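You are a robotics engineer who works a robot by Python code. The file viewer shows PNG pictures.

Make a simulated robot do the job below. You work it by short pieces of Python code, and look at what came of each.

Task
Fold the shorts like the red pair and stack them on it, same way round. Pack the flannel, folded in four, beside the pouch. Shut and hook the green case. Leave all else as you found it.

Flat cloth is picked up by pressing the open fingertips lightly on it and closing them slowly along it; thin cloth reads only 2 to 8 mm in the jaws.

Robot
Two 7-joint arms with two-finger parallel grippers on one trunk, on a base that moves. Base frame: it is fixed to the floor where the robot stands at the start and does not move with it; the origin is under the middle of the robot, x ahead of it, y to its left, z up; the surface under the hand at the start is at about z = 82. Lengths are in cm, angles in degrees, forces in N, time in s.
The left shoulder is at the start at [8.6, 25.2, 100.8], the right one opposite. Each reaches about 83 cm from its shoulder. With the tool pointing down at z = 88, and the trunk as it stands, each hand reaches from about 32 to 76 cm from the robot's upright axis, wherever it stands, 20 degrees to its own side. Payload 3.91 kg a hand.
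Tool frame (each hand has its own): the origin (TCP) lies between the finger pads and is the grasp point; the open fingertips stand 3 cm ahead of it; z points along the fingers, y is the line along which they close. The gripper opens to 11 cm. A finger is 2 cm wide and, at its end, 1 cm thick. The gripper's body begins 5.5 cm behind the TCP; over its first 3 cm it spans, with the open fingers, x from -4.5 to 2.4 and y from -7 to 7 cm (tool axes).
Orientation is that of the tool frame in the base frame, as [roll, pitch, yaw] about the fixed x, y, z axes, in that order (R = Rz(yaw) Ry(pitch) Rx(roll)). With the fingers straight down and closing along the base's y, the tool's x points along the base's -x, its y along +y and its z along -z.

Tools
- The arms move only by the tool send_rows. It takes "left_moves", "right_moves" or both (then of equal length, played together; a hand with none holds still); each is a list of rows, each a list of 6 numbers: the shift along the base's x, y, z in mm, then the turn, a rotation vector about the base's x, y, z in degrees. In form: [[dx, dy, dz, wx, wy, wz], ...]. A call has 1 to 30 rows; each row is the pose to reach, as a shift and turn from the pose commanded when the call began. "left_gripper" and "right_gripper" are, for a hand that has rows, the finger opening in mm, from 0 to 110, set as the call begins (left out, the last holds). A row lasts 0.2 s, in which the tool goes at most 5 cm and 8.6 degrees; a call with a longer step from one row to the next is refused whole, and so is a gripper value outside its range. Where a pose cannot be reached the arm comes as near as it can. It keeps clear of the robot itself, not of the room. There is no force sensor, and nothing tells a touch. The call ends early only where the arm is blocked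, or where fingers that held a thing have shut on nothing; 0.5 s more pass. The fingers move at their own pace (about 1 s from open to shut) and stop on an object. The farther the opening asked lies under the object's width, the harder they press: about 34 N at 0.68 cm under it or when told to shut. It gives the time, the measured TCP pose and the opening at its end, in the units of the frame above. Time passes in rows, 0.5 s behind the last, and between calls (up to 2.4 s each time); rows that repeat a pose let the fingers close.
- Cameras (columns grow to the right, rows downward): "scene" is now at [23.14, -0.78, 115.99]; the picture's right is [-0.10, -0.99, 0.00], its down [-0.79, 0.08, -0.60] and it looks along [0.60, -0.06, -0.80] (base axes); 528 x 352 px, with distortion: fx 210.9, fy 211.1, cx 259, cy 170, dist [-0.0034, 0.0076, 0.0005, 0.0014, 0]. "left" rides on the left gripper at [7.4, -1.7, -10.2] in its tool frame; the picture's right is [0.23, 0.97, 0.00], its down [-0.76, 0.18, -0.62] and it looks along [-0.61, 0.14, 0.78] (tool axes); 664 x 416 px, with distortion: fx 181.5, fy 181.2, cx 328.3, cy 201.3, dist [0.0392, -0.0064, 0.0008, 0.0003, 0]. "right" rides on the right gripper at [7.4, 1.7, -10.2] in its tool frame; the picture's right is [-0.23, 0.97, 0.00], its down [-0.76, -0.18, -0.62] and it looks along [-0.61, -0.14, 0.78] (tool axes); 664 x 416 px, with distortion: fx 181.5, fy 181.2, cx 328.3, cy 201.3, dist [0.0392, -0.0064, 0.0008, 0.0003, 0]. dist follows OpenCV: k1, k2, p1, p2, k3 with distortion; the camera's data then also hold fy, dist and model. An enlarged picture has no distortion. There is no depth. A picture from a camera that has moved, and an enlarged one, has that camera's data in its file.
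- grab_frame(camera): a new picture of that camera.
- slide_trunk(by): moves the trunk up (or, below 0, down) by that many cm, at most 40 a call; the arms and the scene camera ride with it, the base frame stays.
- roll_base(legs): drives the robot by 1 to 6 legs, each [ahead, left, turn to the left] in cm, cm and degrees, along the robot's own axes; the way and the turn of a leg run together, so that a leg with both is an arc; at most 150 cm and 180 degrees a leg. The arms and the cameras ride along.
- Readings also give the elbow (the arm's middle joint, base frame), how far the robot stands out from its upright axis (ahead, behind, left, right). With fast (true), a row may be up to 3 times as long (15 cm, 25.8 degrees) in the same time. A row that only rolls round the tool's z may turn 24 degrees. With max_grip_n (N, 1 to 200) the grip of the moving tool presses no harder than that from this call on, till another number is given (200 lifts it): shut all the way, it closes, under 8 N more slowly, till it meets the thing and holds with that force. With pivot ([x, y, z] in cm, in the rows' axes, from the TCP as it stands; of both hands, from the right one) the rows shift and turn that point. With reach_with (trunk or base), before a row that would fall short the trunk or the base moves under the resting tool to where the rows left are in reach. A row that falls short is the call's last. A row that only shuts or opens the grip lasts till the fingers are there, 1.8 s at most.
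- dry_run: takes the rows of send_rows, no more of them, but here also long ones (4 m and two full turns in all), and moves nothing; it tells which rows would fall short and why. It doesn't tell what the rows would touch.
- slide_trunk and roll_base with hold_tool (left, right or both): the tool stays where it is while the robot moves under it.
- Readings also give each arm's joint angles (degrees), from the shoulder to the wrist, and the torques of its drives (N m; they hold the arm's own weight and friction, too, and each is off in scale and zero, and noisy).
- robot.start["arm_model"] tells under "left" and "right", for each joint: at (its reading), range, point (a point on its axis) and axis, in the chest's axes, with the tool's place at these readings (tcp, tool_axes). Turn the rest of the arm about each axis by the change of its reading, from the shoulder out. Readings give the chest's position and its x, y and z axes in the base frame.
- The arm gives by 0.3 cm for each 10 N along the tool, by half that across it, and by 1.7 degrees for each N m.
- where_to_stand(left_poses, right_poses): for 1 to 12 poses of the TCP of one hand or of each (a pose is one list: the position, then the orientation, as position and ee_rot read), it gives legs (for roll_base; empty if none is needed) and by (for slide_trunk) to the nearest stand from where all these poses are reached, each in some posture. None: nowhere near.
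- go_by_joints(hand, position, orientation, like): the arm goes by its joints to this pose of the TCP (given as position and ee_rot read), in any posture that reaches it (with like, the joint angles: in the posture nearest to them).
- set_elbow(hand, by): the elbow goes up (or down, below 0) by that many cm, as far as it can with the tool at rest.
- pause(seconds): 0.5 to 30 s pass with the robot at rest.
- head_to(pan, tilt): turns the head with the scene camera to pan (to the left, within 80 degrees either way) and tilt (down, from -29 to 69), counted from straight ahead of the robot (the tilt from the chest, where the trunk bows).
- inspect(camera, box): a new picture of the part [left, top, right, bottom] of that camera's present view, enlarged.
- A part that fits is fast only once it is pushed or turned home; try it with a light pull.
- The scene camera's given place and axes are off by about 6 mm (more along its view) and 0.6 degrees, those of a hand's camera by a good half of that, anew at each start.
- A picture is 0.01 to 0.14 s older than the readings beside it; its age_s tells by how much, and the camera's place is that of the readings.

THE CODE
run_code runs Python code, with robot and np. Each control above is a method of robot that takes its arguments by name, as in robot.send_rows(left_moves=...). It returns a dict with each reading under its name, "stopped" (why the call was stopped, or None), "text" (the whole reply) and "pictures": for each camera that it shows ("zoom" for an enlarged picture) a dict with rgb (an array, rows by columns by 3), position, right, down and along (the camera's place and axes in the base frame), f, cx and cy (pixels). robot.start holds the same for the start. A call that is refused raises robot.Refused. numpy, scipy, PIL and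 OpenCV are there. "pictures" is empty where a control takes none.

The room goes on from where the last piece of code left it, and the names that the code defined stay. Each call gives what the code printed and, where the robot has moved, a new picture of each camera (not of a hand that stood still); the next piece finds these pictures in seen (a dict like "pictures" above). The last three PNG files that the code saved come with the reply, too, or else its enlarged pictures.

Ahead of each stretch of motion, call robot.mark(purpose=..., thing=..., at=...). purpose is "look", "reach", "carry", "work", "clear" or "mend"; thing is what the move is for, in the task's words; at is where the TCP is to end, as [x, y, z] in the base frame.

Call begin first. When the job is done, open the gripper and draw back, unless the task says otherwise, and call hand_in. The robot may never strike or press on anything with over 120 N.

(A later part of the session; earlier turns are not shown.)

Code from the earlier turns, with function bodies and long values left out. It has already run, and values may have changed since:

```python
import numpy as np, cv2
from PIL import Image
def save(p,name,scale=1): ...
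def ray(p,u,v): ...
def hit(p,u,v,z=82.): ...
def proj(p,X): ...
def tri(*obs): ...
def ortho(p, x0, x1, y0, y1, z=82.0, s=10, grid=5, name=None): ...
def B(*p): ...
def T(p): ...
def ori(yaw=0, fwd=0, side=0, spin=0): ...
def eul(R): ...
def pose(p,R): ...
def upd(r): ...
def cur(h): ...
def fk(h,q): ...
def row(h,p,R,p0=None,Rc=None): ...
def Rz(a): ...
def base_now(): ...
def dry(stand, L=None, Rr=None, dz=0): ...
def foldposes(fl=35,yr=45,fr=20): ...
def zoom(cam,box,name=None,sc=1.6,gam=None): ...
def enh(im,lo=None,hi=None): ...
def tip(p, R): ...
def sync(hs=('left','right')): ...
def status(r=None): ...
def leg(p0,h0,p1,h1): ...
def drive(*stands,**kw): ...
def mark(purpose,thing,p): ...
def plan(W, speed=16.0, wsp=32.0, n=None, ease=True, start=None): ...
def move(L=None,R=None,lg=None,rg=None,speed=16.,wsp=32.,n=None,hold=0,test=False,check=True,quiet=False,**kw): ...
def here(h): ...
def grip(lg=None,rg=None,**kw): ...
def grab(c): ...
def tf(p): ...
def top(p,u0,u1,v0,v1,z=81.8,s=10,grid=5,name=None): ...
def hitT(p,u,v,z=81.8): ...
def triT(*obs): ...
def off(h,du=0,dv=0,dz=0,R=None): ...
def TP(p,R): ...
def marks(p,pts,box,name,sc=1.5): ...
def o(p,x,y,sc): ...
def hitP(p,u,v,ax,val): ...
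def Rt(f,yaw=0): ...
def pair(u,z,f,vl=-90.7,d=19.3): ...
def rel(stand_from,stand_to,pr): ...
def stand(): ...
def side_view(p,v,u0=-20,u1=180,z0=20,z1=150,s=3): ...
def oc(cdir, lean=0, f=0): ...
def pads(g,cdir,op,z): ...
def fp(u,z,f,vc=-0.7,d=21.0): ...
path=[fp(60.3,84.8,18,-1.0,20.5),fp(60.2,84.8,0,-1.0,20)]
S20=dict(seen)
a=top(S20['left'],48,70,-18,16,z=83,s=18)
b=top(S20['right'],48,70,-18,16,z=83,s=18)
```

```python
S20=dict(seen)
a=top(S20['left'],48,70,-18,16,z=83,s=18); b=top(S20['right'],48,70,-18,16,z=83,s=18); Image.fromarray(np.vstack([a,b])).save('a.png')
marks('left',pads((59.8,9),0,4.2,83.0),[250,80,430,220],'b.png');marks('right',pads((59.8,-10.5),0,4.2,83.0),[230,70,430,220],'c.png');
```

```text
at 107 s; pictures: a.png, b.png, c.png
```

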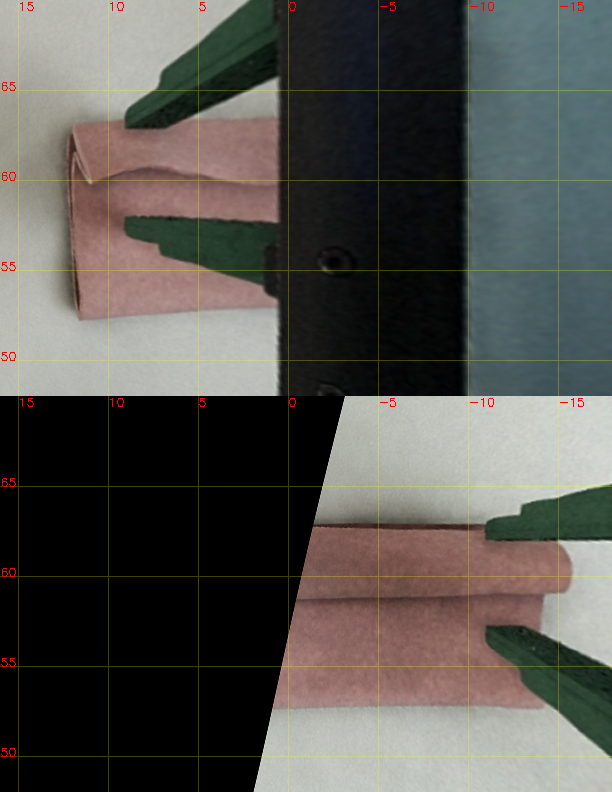

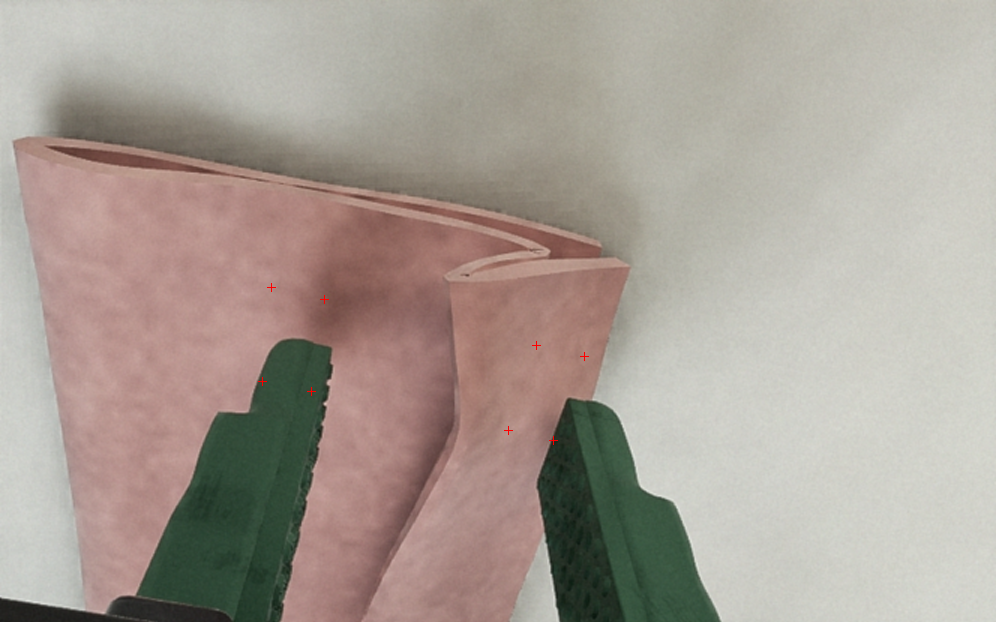

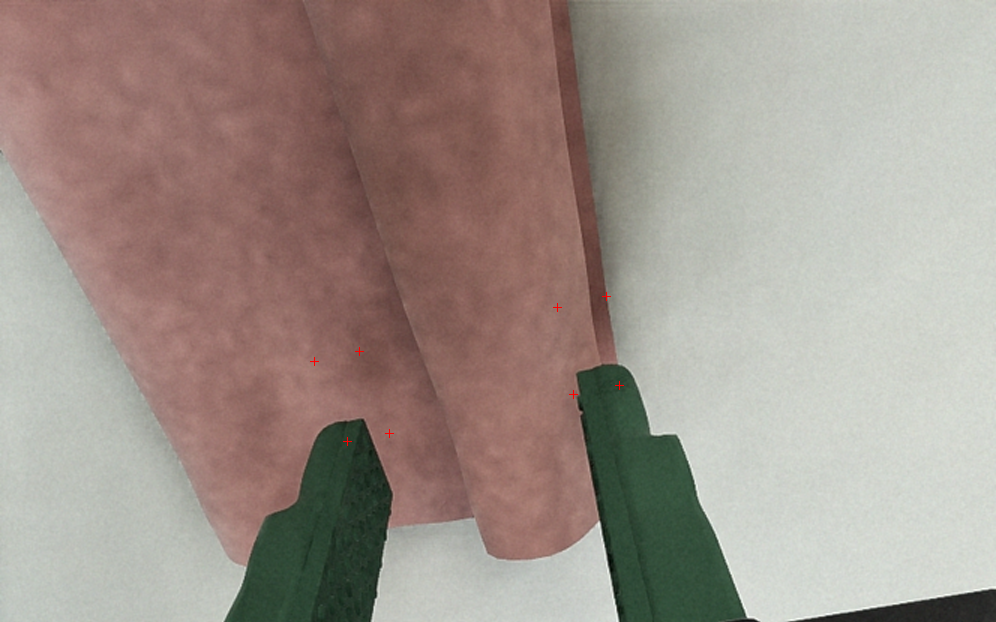

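```python
a,b=fp(60.0,82.7,0,-0.8,19.4); b=(b[0]+[0,0,-.1],b[1])
mark('mend','flannel',b[0])
move(L=[a],R=[b],speed=4)
move(L=[off('left',du=-2.1)],R=[off('right',du=-2.1)],lg=84,rg=84,n=2)
zoom('left',[200,60,480,230],'b.png',1.6);zoom('right',[170,0,450,230],'c.png',1.6);
```

```text
t=108.8 stop=None base(u,v,h)=[ 3.76 -1.66] -0.6
 left tcp [59.97  8.84 85.94] err [-0.03 -0.06  0.24] aerr 0.2 open 4.21 q [130, 27, -91, 90, 94, -90, -25] tq [16.09, -0.02, 7.07, 0.21, 0.11, -0.1, -0.17] elbow [ 44.  35. 104.]
 right tcp [ 60.01 -10.57  85.86] err [ 0.01 -0.07  0.26] aerr 0.4 open 4.17 q [133, 21, -96, 86, -82, 87, -25] tq [14.59, -3.91, 6.6, 0.13, 0.0, -0.07, 0.36] elbow [ 44. -37. 106.]
  ["left joints allow a turn about the tool's z of: [140.0, -200.0]", "right joints allow a turn about the tool's z of: [200.0, -140.0]"]
t=109.7 stop=None base(u,v,h)=[ 3.76 -1.66] -0.6
 left tcp [57.92  8.89 85.83] err [ 0.02 -0.01  0.13] aerr 0.4 open 8.39 q [130, 28, -91, 95, 95, -90, -22] tq [15.77, -0.94, 7.5, -0.19, 0.05, -0.1, -0.25] elbow [ 44.  36. 104.]
 right tcp [ 57.94 -10.5   85.72] err [0.04 0.   0.12] aerr 0.2 open 8.39 q [134, 23, -96, 92, -81, 86, -22] tq [15.62, -2.46, 6.88, 0.13, -0.17, 0.2, 0.32] elbow [ 44. -38. 106.]
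  ["left joints allow a turn about the tool's z of: [150.0, -190.0]", "right joints allow a turn about the tool's z of: [210.0, -150.0]"]
at 110 s; pictures: scene, right, left, b.png, c.png
```

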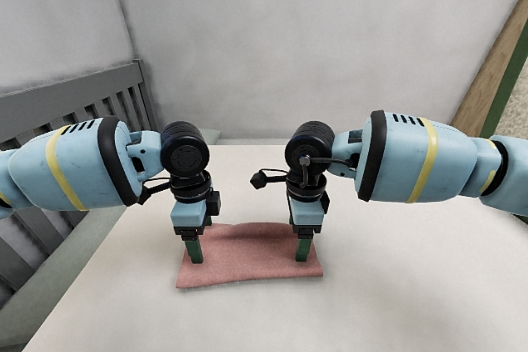

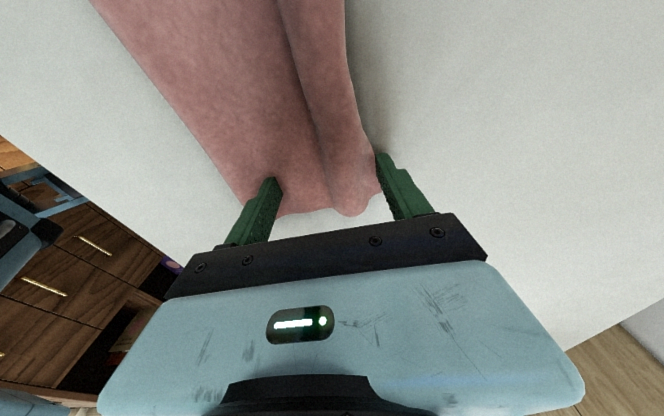

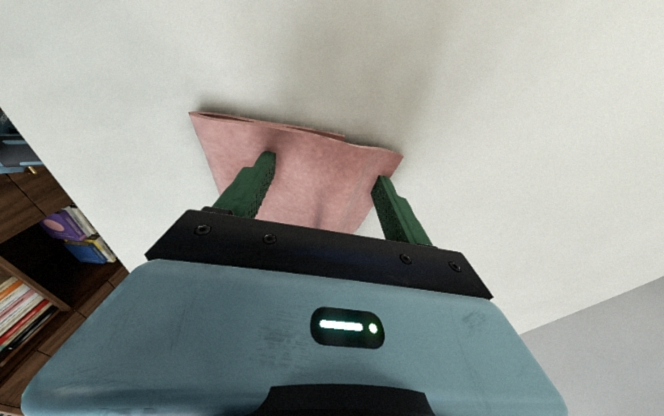

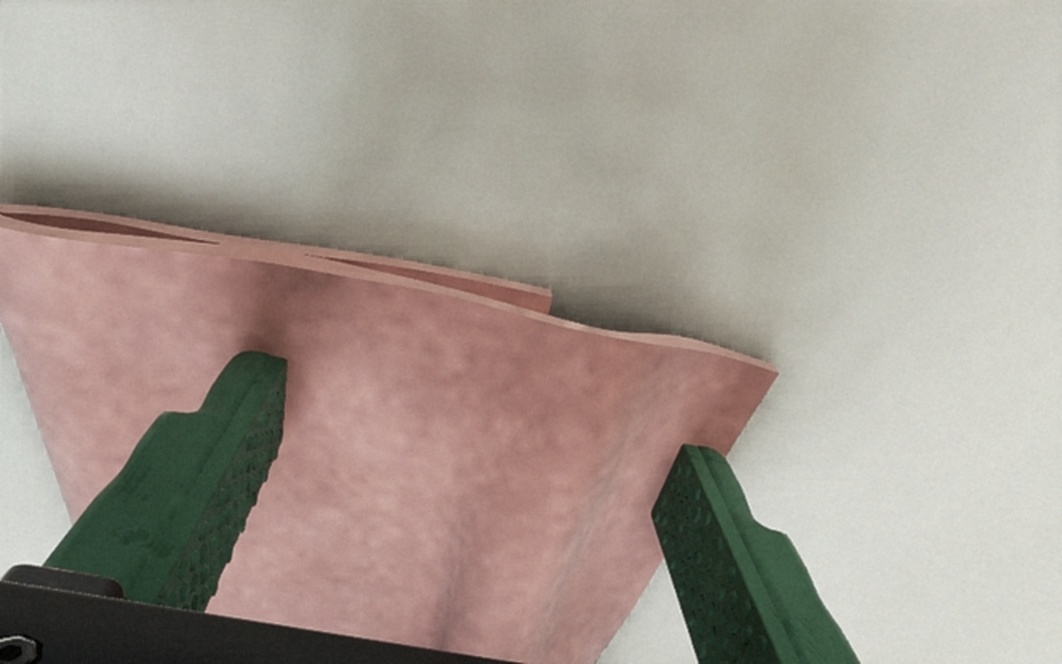

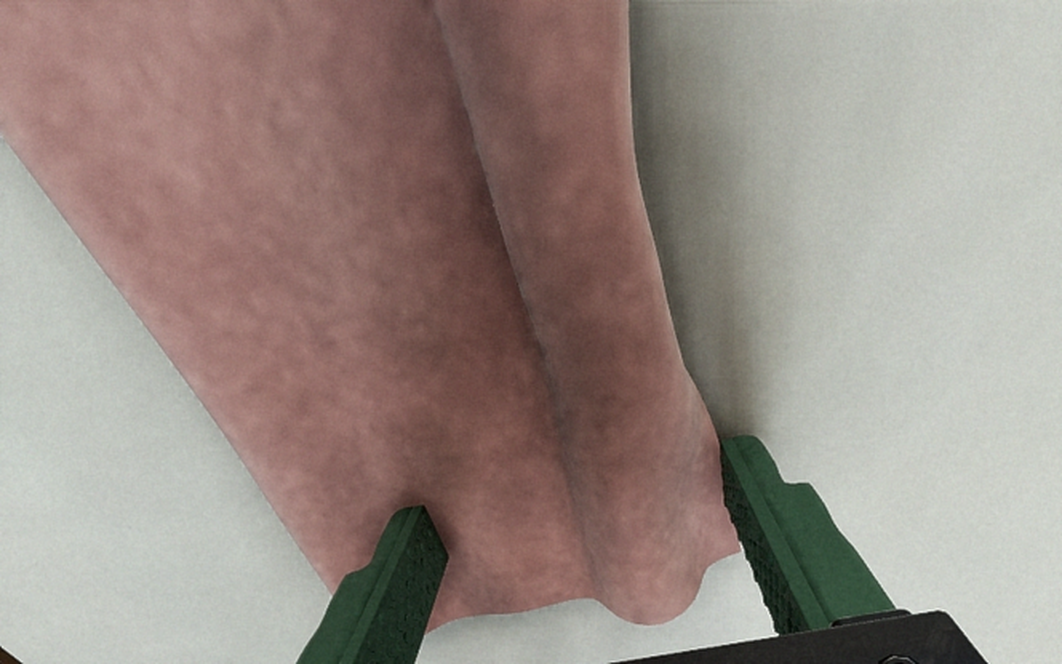

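```python
mark('mend','flannel',(61,-9.5,91))
move(L=[off('left',dz=2.5),((60,8.5,90),ori(yaw=-45)),((62,8,91),ori())],R=[off('right',dz=2.5),((60,-10,90),ori(yaw=-45)),((62,-10,91),ori())],lg=40,rg=40,speed=[6,10,10],wsp=75) if False else None
# turn about the tool's own axis may go 24 degrees a row only when alone, so the plain planner is used
move(L=[off('left',dz=2.5),((60,8.5,90),ori(yaw=-45)),((62,8,91),ori())],R=[off('right',dz=2.5),((60,-10,90),ori(yaw=-45)),((62,-10,91),ori())],speed=[8,10,10],wsp=40)
```

```text
t=113.2 stop=None base(u,v,h)=[ 3.76 -1.66] -0.6
 left tcp [61.92  7.94 91.02] err [-0.08 -0.06  0.02] aerr 0.2 open 8.39 q [136, 23, -92, 82, 100, -93, 60] tq [18.99, -0.07, 8.47, -0.75, -0.05, 0.11, -0.25] elbow [ 44.  33. 108.]
 right tcp [ 62.03 -10.07  90.93] err [ 0.03 -0.07 -0.07] aerr 0.2 open 8.39 q [134, 18, -89, 78, -81, 95, -120] tq [18.35, -2.47, 8.15, 0.17, -0.16, 0.03, 0.45] elbow [ 44. -35. 107.]
  ["left joints allow a turn about the tool's z of: [230.0, -110.0]", "right joints allow a turn about the tool's z of: [310.0, -50.0]"]
at 113 s; pictures: scene, right, left
```

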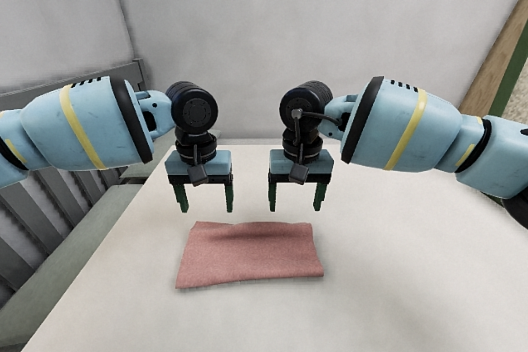

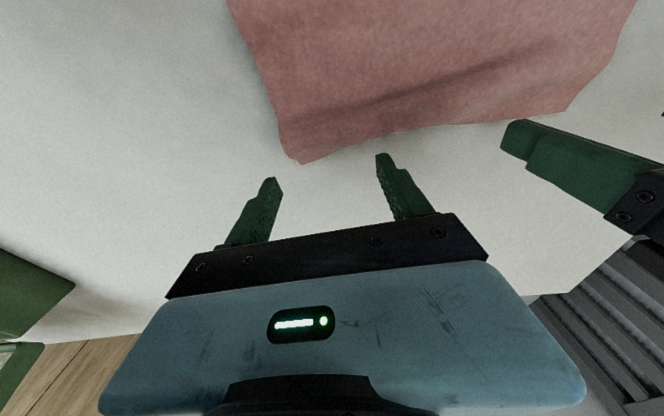

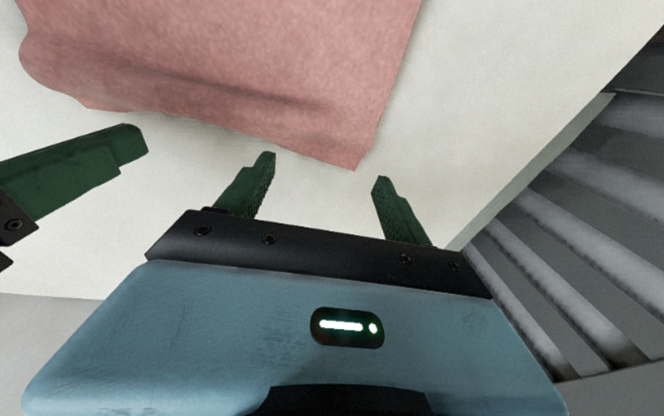

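```python
S21=dict(seen)
zs=zoom('scene',[160,200,345,305],'b.png',2)
a=top(zs,44,70,-18,16,z=82.8,s=16); b=top(S21['left'],44,70,-18,16,z=82.8,s=16); c=top(S21['right'],44,70,-18,16,z=82.8,s=16); Image.fromarray(np.vstack([np.hstack([b,c]),np.hstack([a,a*0])])).save('a.png')
```

```text
at 113 s; pictures: b.png, a.png
```

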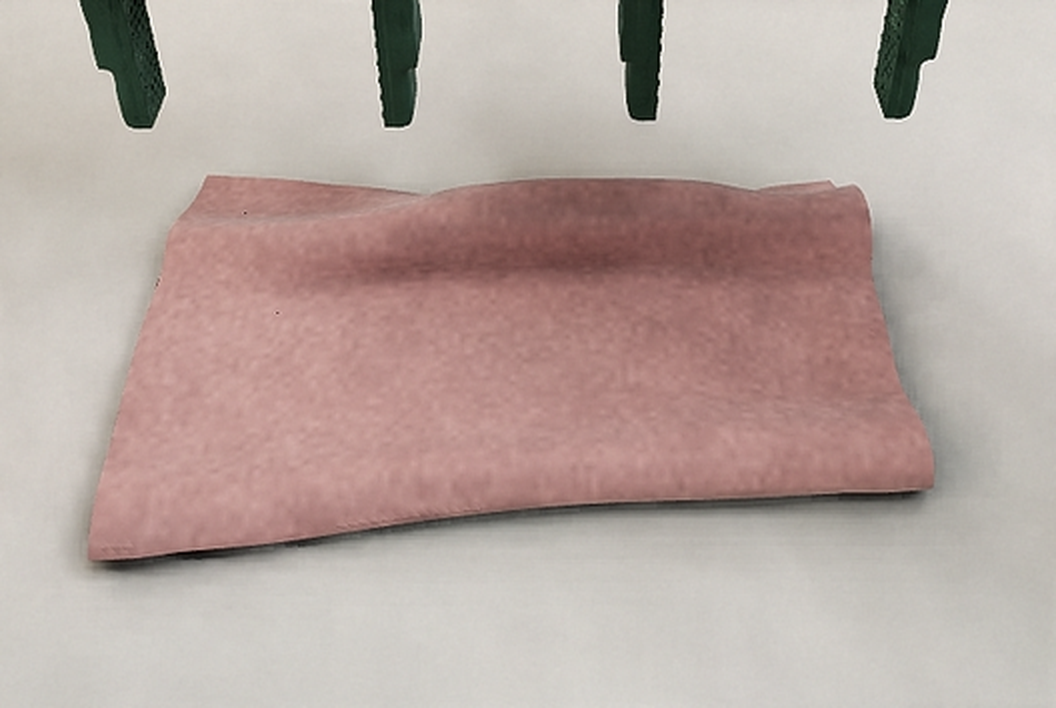

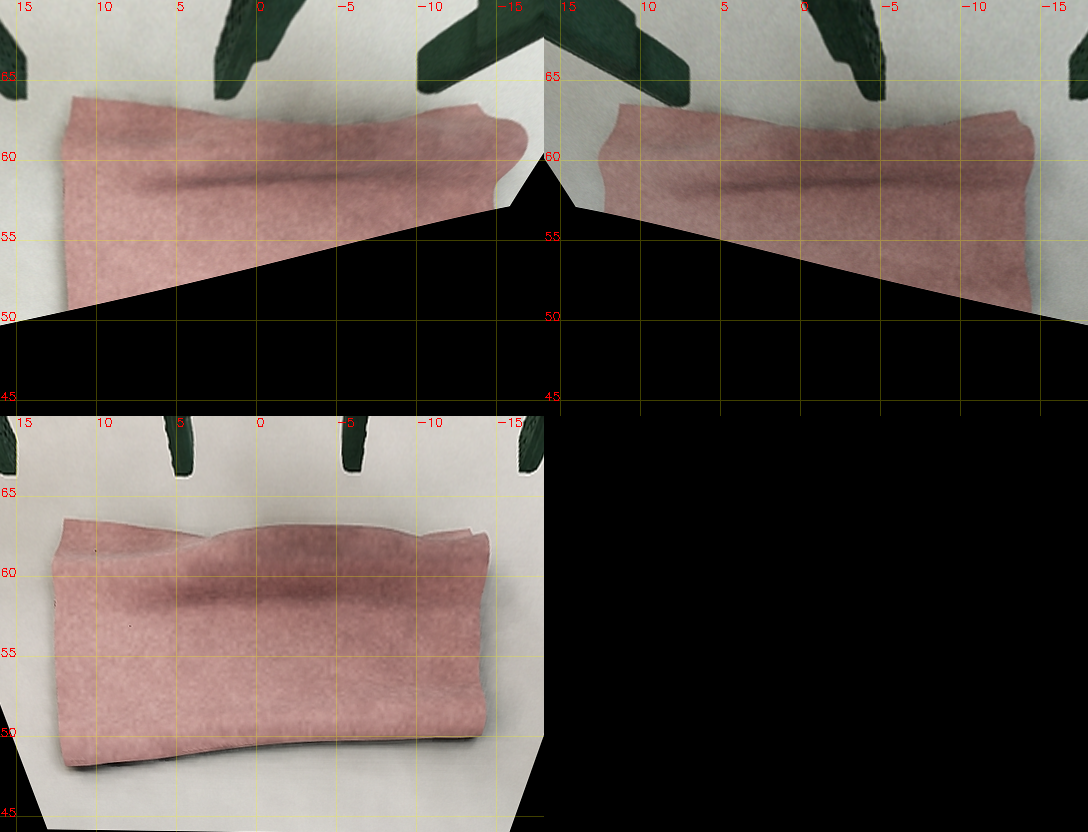

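```python
mark('mend','flannel',(62.3,-10.0,85.2))
move(L=[TP((62.5,8.6,85),ori()),TP((62.5,8.6,82.3),ori())],R=[TP((62.3,-10.0,85),ori()),TP((62.3,-10.0,82.2),ori())],lg=38,rg=38,speed=[6,4])
zoom('left',[230,90,430,240],'b.png',1.3);zoom('right',[230,90,430,240],'c.png',1.3);
```

```text
t=114.9 stop=None base(u,v,h)=[ 3.75 -1.66] -0.6
 left tcp [62.47  8.58 85.59] err [-0.03 -0.02  0.29] aerr 0.1 open 3.82 q [131, 23, -94, 83, 96, -88, 59] tq [15.91, 0.09, 6.69, 0.06, 0.09, 0.15, -0.17] elbow [ 44.  34. 105.]
 right tcp [ 62.27 -10.06  85.45] err [-0.03 -0.06  0.25] aerr 0.2 open 3.67 q [130, 18, -92, 79, -85, 89, -119] tq [15.29, -3.21, 6.34, 0.02, -0.2, -0.18, 0.35] elbow [ 45. -35. 104.]
  ["left joints allow a turn about the tool's z of: [230.0, -110.0]", "right joints allow a turn about the tool's z of: [290.0, -50.0]"]
at 115 s; pictures: scene, right, left, b.png, c.png
```

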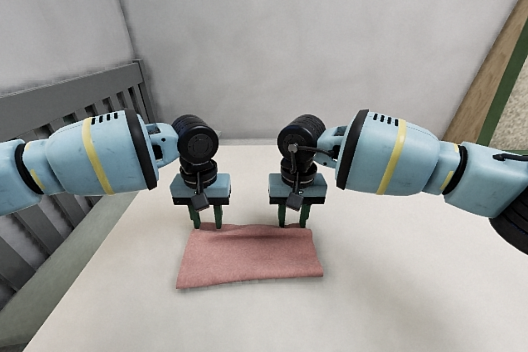

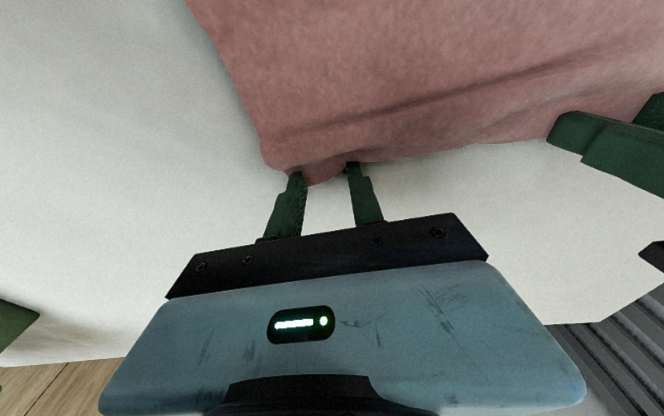

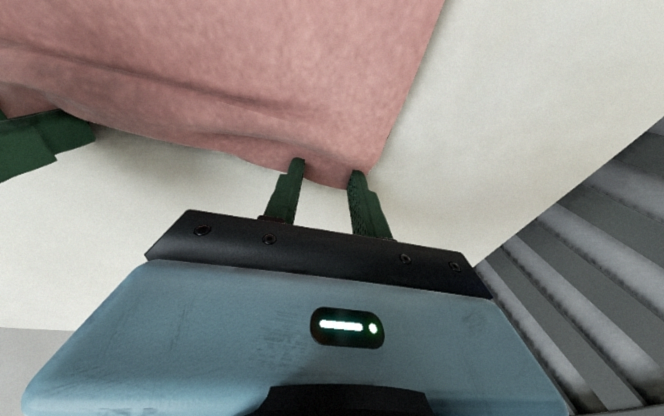

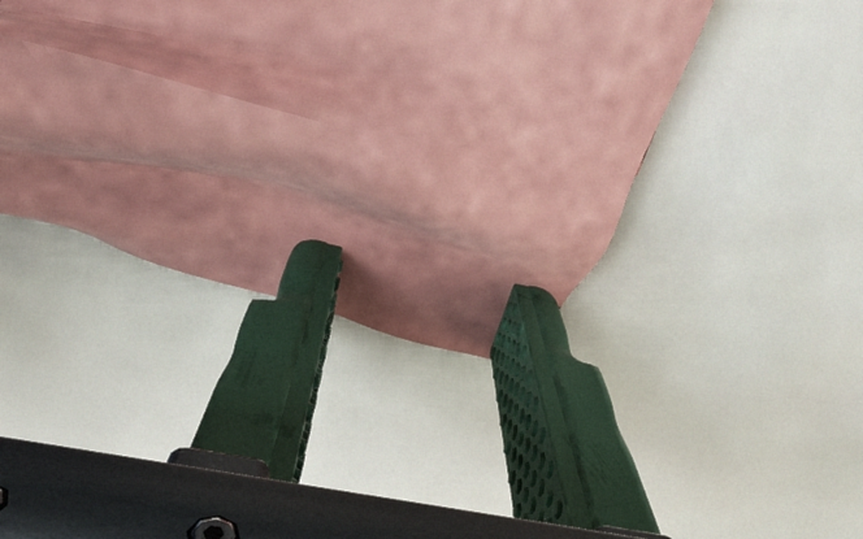

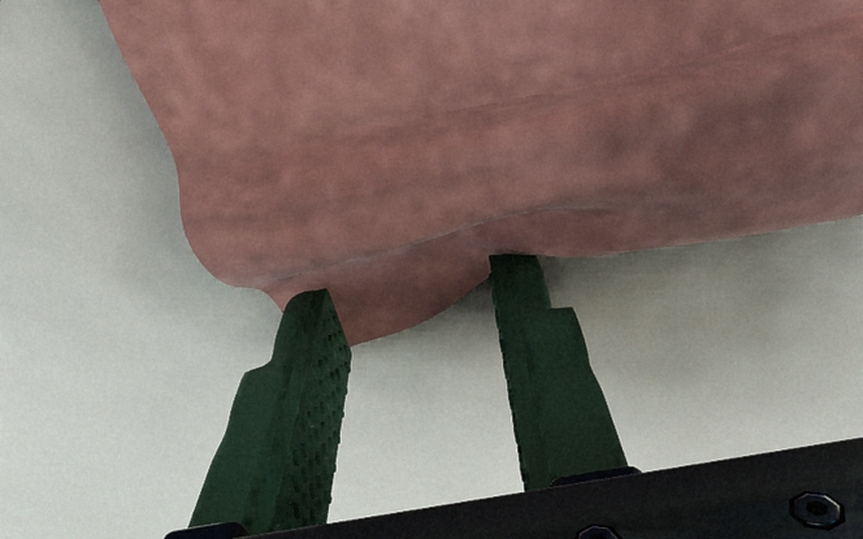

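```python
mark('mend','flannel',off('right',dv=1.5)[0])
move(L=[off('left',dv=-1.5)],R=[off('right',dv=1.5)],lg=0,rg=0,n=3,hold=2,max_grip_n=25)
zoom('left',[230,90,430,240],'b.png',1.3);zoom('right',[230,90,430,240],'c.png',1.3);
```

```text
t=116.3 stop=None base(u,v,h)=[ 3.76 -1.66] -0.6
 left tcp [62.45  7.08 85.58] err [-0.05 -0.02  0.28] aerr 0.3 open 0.43 q [133, 21, -96, 82, 97, -88, 60] tq [16.38, -1.16, 6.56, 0.35, 0.09, 0.35, -0.15] elbow [ 45.  32. 105.]
 right tcp [62.28 -8.54 85.54] err [-0.02 -0.04  0.34] aerr 0.4 open 0.47 q [130, 16, -92, 78, -85, 90, -119] tq [14.57, -3.07, 6.24, 0.85, -0.09, -0.01, 0.35] elbow [ 45. -34. 104.]
  ["left joints allow a turn about the tool's z of: [230.0, -110.0]", "right joints allow a turn about the tool's z of: [290.0, -50.0]"]
at 116 s; pictures: scene, right, left, b.png, c.png
```

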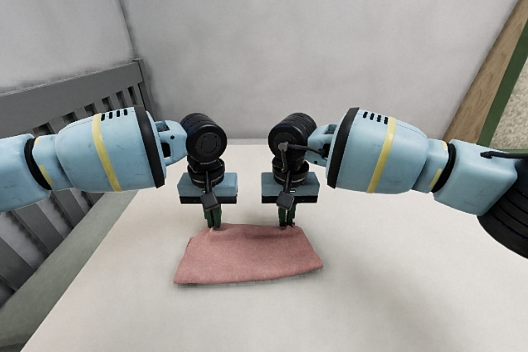

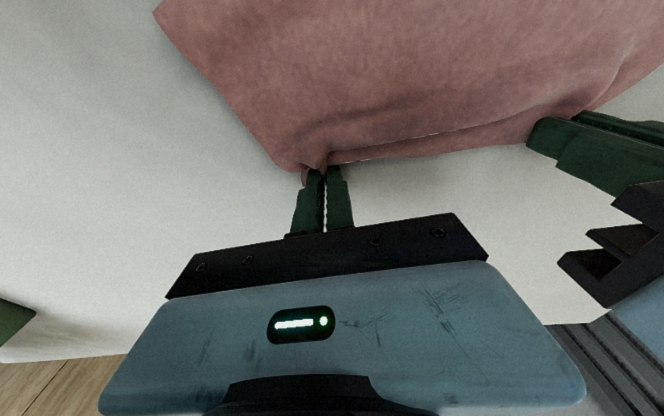

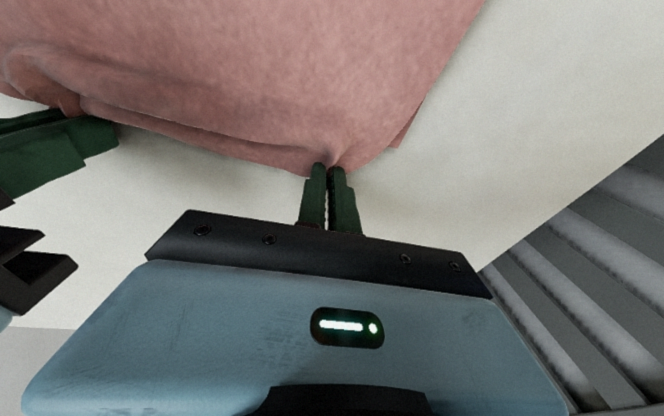

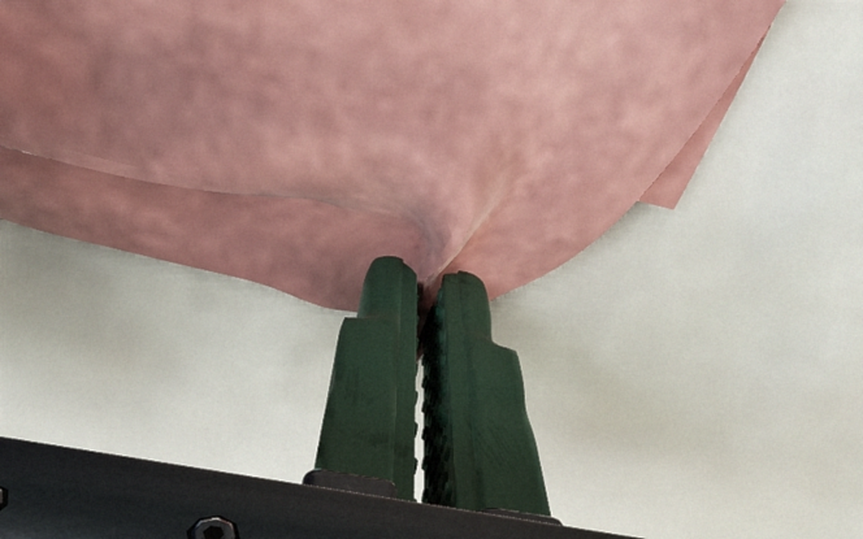

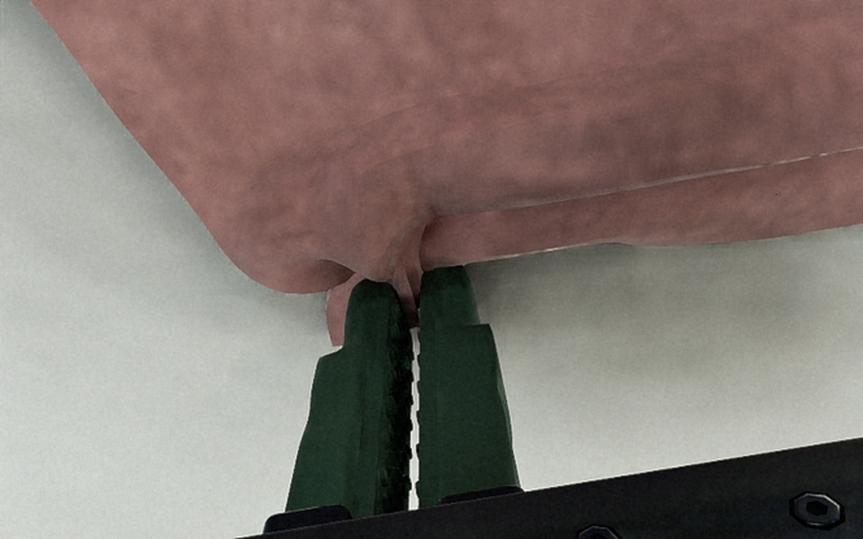

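```python
def gp(u,z,f,du=0,vl=7.1,vr=-8.6): return TP((u+du/2,vl,z),ori(fwd=f)),TP((u-du/2,vr,z),ori(fwd=f))
path=[gp(61,86.5,8),gp(56,92,20),gp(50.5,95,28,-1)]
mark('mend','flannel',path[-1][1][0])
move(L=[a for a,b in path],R=[b for a,b in path],speed=10,wsp=30)
```

```text
t=118.9 stop=None base(u,v,h)=[ 3.76 -1.66] -0.6
 left tcp [48.56  7.09 97.7 ] err [-0.03 -0.01  0.05] aerr 0.1 open 0.43 q [151, 32, -89, 127, 88, -90, 95] tq [13.08, -0.21, 7.1, -2.97, -0.44, -0.06, -0.23] elbow [ 40.  38. 114.]
 right tcp [49.6  -8.67 97.66] err [ 0.01 -0.07  0.01] aerr 0.2 open 0.43 q [147, 26, -87, 121, -94, 92, -85] tq [12.85, -2.65, 7.55, -2.2, -0.56, 0.03, 0.36] elbow [ 41. -40. 113.]
  ["left joints allow a turn about the tool's z of: [260.0, -70.0]", "right joints allow a turn about the tool's z of: [260.0, -80.0]"]
at 119 s; pictures: scene, right, left
```

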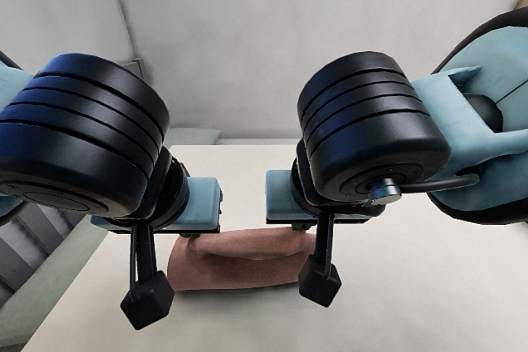

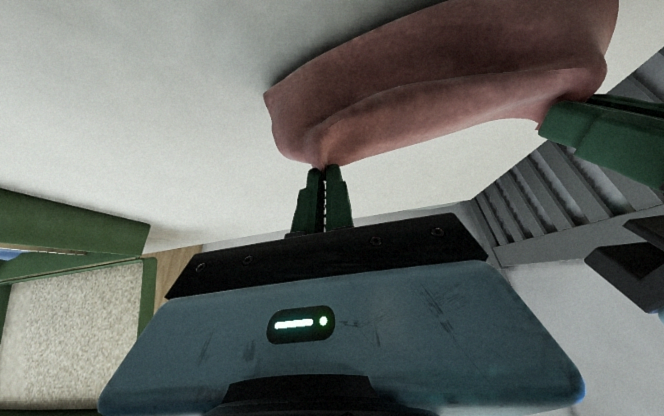

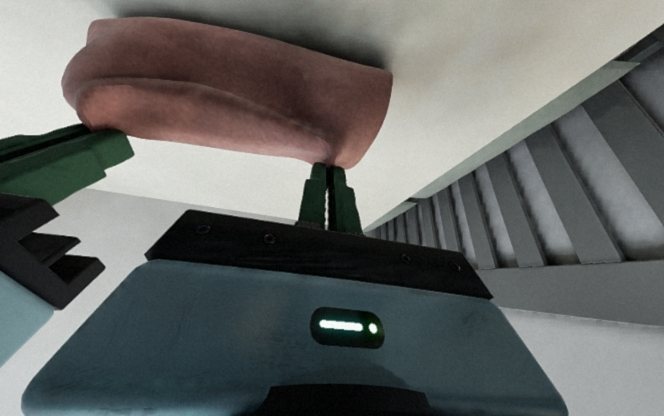

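```python
path=[gp(52,91,18,-1.2),gp(55.3,86.5,8,-1.4)]
mark('mend','flannel',path[-1][1][0])
move(L=[a for a,b in path],R=[b for a,b in path],speed=8,wsp=30)
```

```text
t=121.1 stop=None base(u,v,h)=[ 3.75 -1.66] -0.6
 left tcp [54.14  7.06 89.43] err [-0.04 -0.04 -0.04] aerr 0.3 open 0.43 q [139, 29, -94, 108, 94, -86, 79] tq [15.92, -0.57, 8.91, -1.07, -0.23, 0.12, -0.15] elbow [ 43.  37. 108.]
 right tcp [55.52 -8.62 89.42] err [-0.06 -0.02 -0.05] aerr 0.2 open 0.43 q [136, 23, -91, 101, -87, 88, -102] tq [16.58, -2.48, 8.52, -1.08, -0.19, 0.06, 0.38] elbow [ 43. -38. 107.]
  ["left joints allow a turn about the tool's z of: [250.0, -90.0]", "right joints allow a turn about the tool's z of: [270.0, -70.0]"]
at 121 s; pictures: scene, right, left
```

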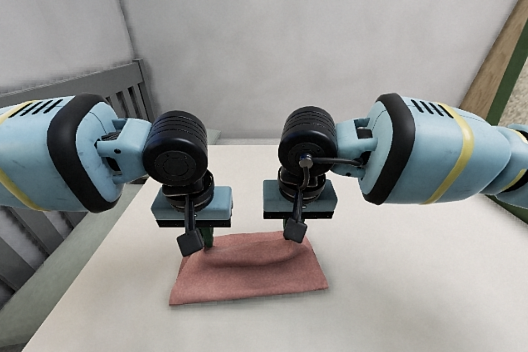

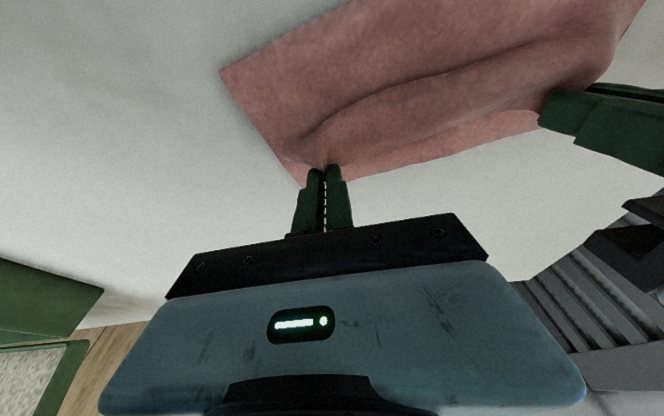

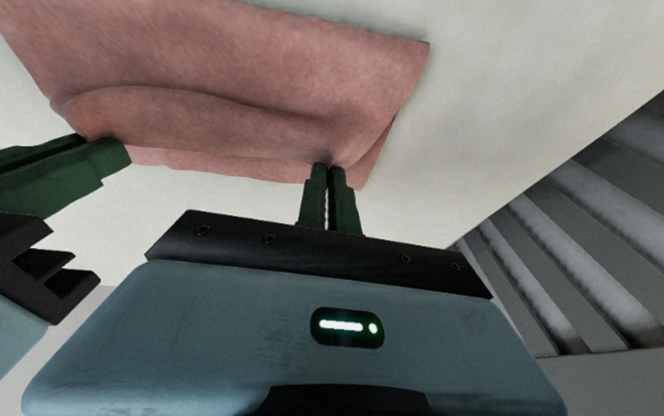

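```python
S22=dict(seen)
zs=zoom('scene',[150,210,345,320],'b.png',2)
a=top(zs,40,66,-18,16,z=82.6,s=16); b=top(S22['left'],40,66,-18,16,z=82.6,s=16); c=top(S22['right'],40,66,-18,16,z=82.6,s=16); Image.fromarray(np.vstack([np.hstack([b,c]),np.hstack([a,a*0])])).save('a.png')
zoom('left',[30,70,420,230],'c.png',1.8);
```

```text
at 121 s; pictures: b.png, a.png, c.png
```

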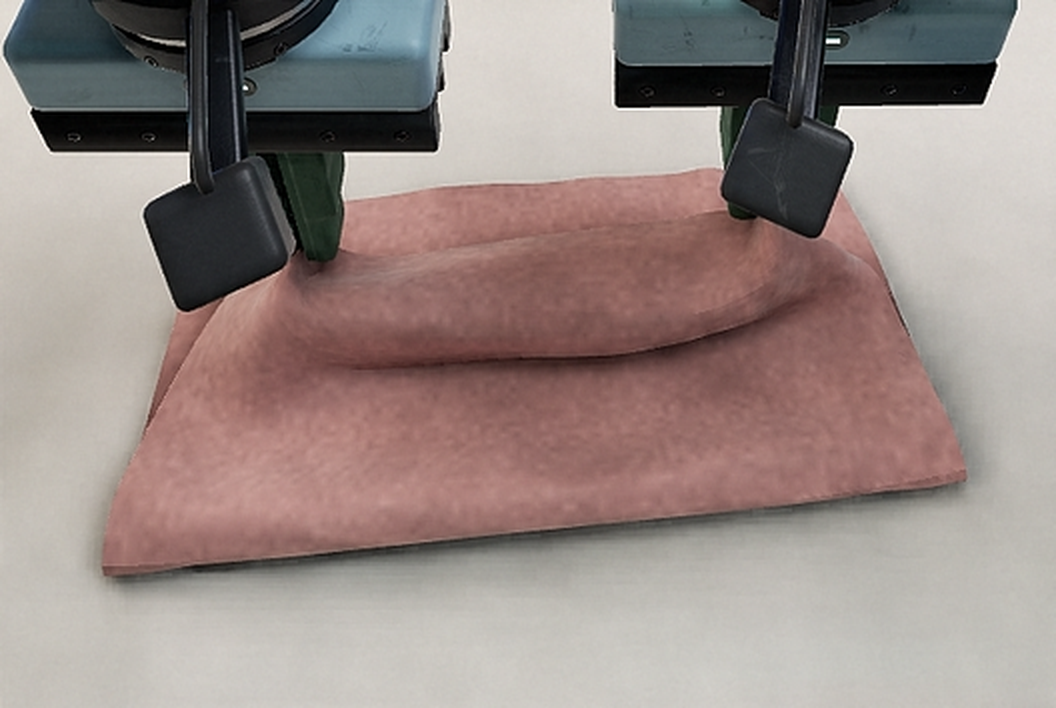

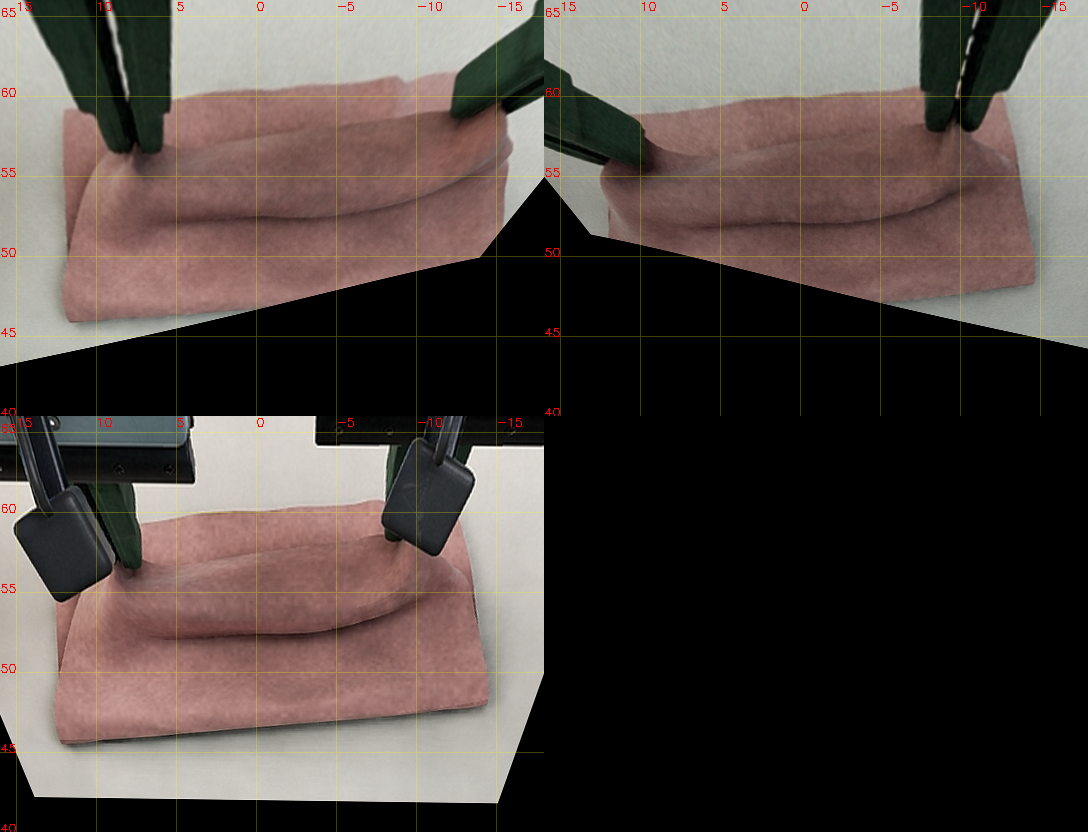

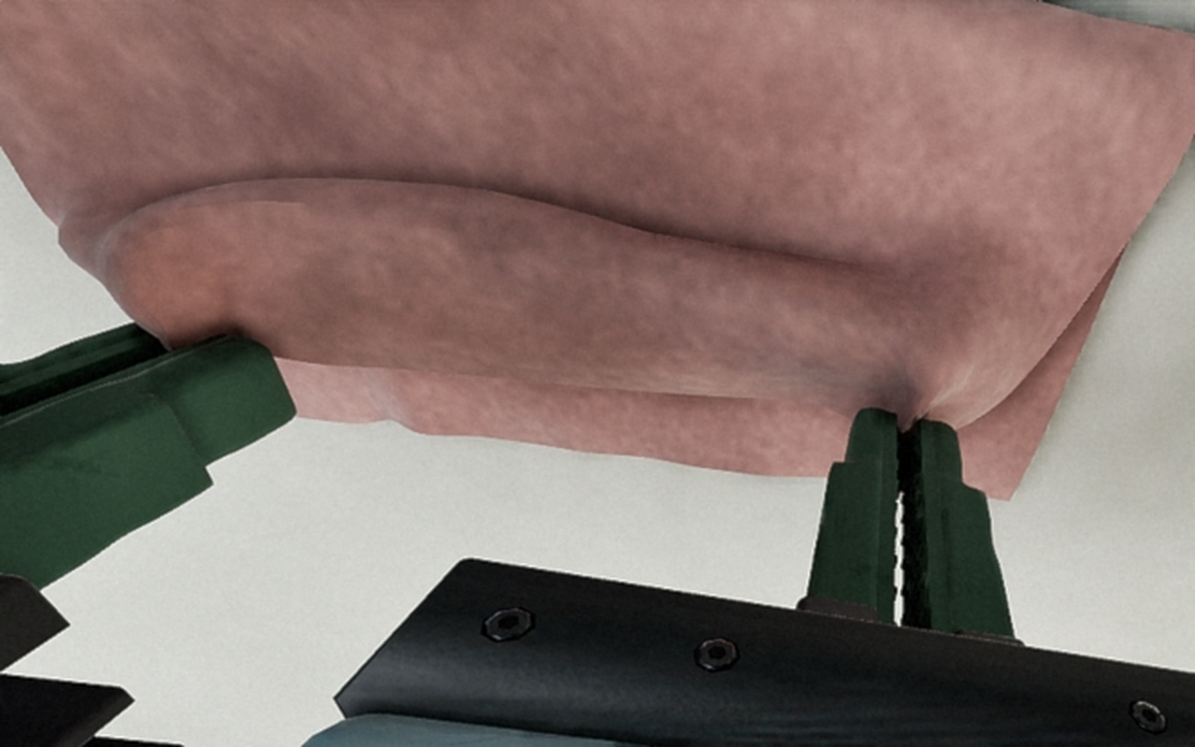

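```python
path=[gp(57.9,85,3,-1.5,7.3,-8.4),gp(59.2,83.2,0,-1.5,7.4,-8.3)]
mark('mend','flannel',path[-1][1][0])
move(L=[a for a,b in path],R=[b for a,b in path],speed=5,wsp=30)
zoom('scene',[150,210,345,320],'b.png',2);zoom('left',[100,50,460,230],'c.png',1.6);zoom('right',[200,50,560,230],'a.png',1.6);
```

```text
t=123.2 stop=None base(u,v,h)=[ 3.75 -1.66] -0.6
 left tcp [58.36  7.35 86.23] err [-0.09 -0.05  0.03] aerr 0.4 open 0.43 q [133, 25, -95, 93, 97, -88, 67] tq [17.8, -0.05, 8.61, -0.22, -0.03, 0.07, -0.14] elbow [ 44.  35. 106.]
 right tcp [59.93 -8.32 86.16] err [-0.02 -0.02 -0.04] aerr 0.2 open 0.43 q [131, 18, -92, 84, -84, 90, -114] tq [16.99, -1.77, 7.46, 0.13, -0.24, 0.0, 0.46] elbow [ 45. -35. 105.]
  ["left joints allow a turn about the tool's z of: [240.0, -100.0]", "right joints allow a turn about the tool's z of: [290.0, -50.0]"]
at 123 s; pictures: scene, right, left, b.png, c.png, a.png
```

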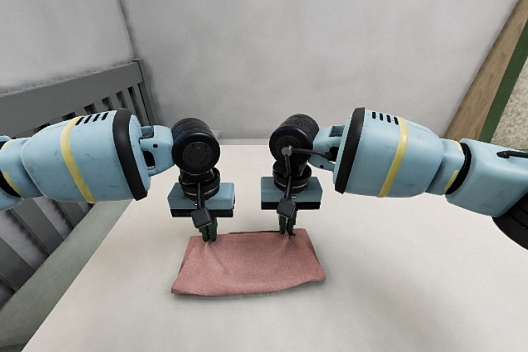

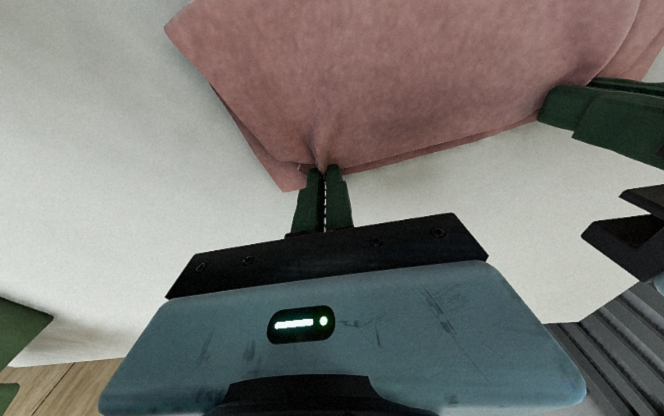

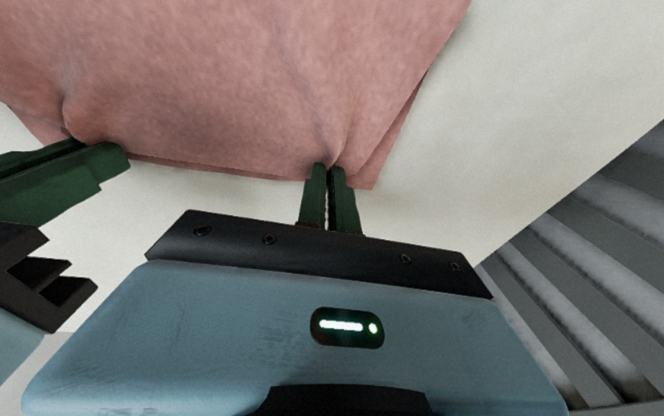

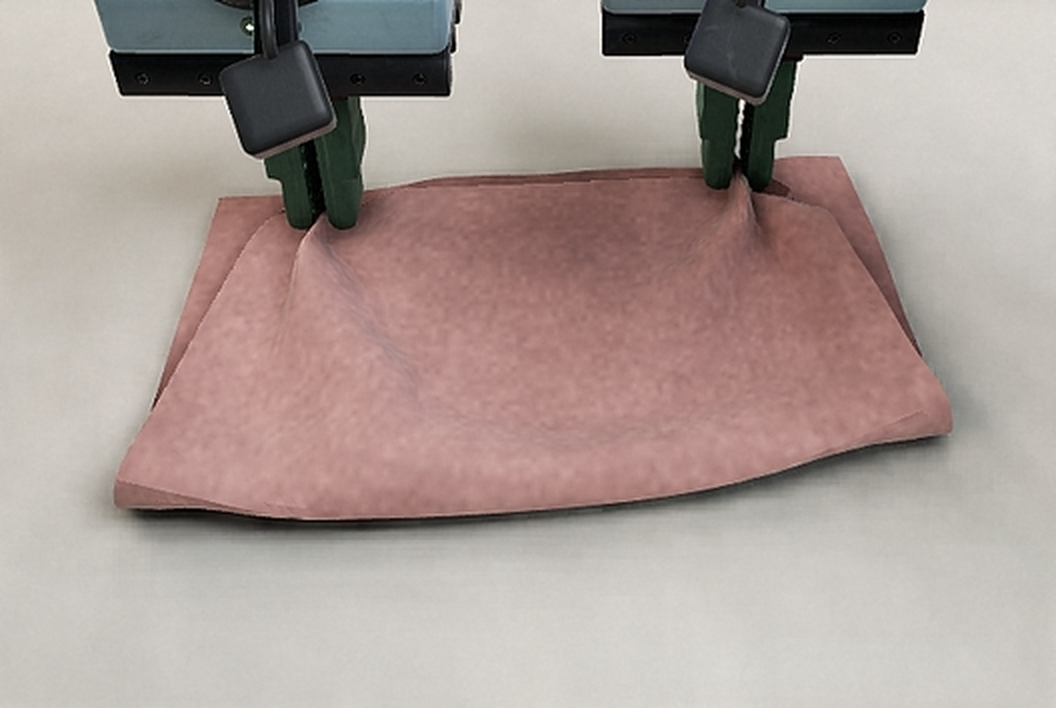

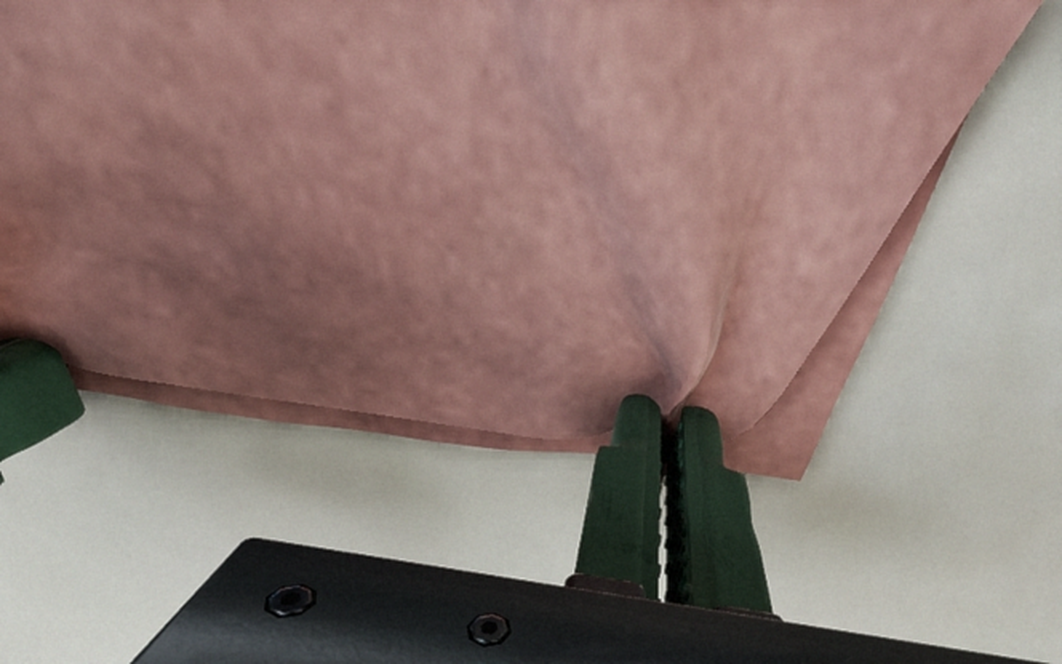

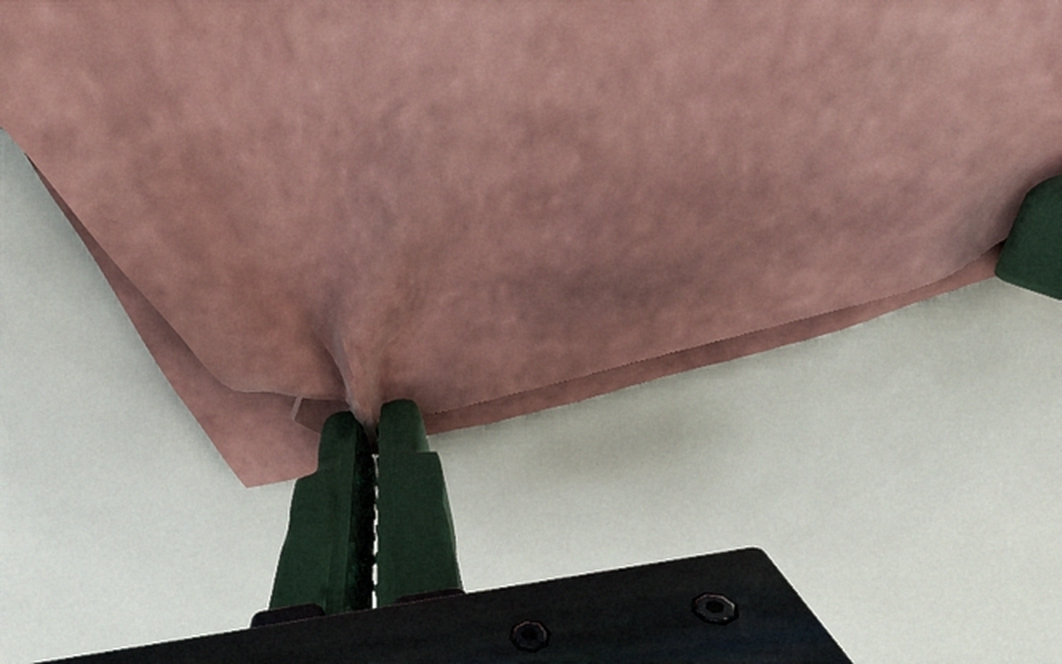

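```python
mark('clear','flannel',(55,-30,100))
move(L=[off('left',du=.6,dv=.2,dz=-.05)],R=[off('right',du=.6,dv=-.2,dz=-.1)],n=1,quiet=True)
move(L=[off('left',dv=1.8),off('left',dv=2,dz=3),((56,4,93),ori(yaw=4))],R=[off('right',dv=-1.8),off('right',dv=-2,dz=3),((54,-27,99),ori(yaw=-10))],lg=45,rg=45,speed=[5,10,20])
```

```text
t=126.4 stop=None base(u,v,h)=[ 3.75 -1.66] -0.6
 left tcp [55.96  3.91 93.03] err [-0.04 -0.09  0.03] aerr 0.1 open 4.45 q [140, 21, -92, 93, 104, -92, 76] tq [17.18, -0.25, 8.43, -1.3, -0.06, 0.07, -0.23] elbow [ 44.  32. 110.]
 right tcp [ 53.94 -27.06  98.99] err [-0.06 -0.06 -0.01] aerr 0.4 open 4.45 q [143, 47, -85, 102, -73, 104, -113] tq [14.19, -5.47, 7.44, -0.81, -0.02, 0.0, 0.39] elbow [ 35. -50. 109.]
  ["left joints allow a turn about the tool's z of: [250.0, -100.0]", "right joints allow a turn about the tool's z of: [290.0, -60.0]"]
at 126 s; pictures: scene, right, left
```

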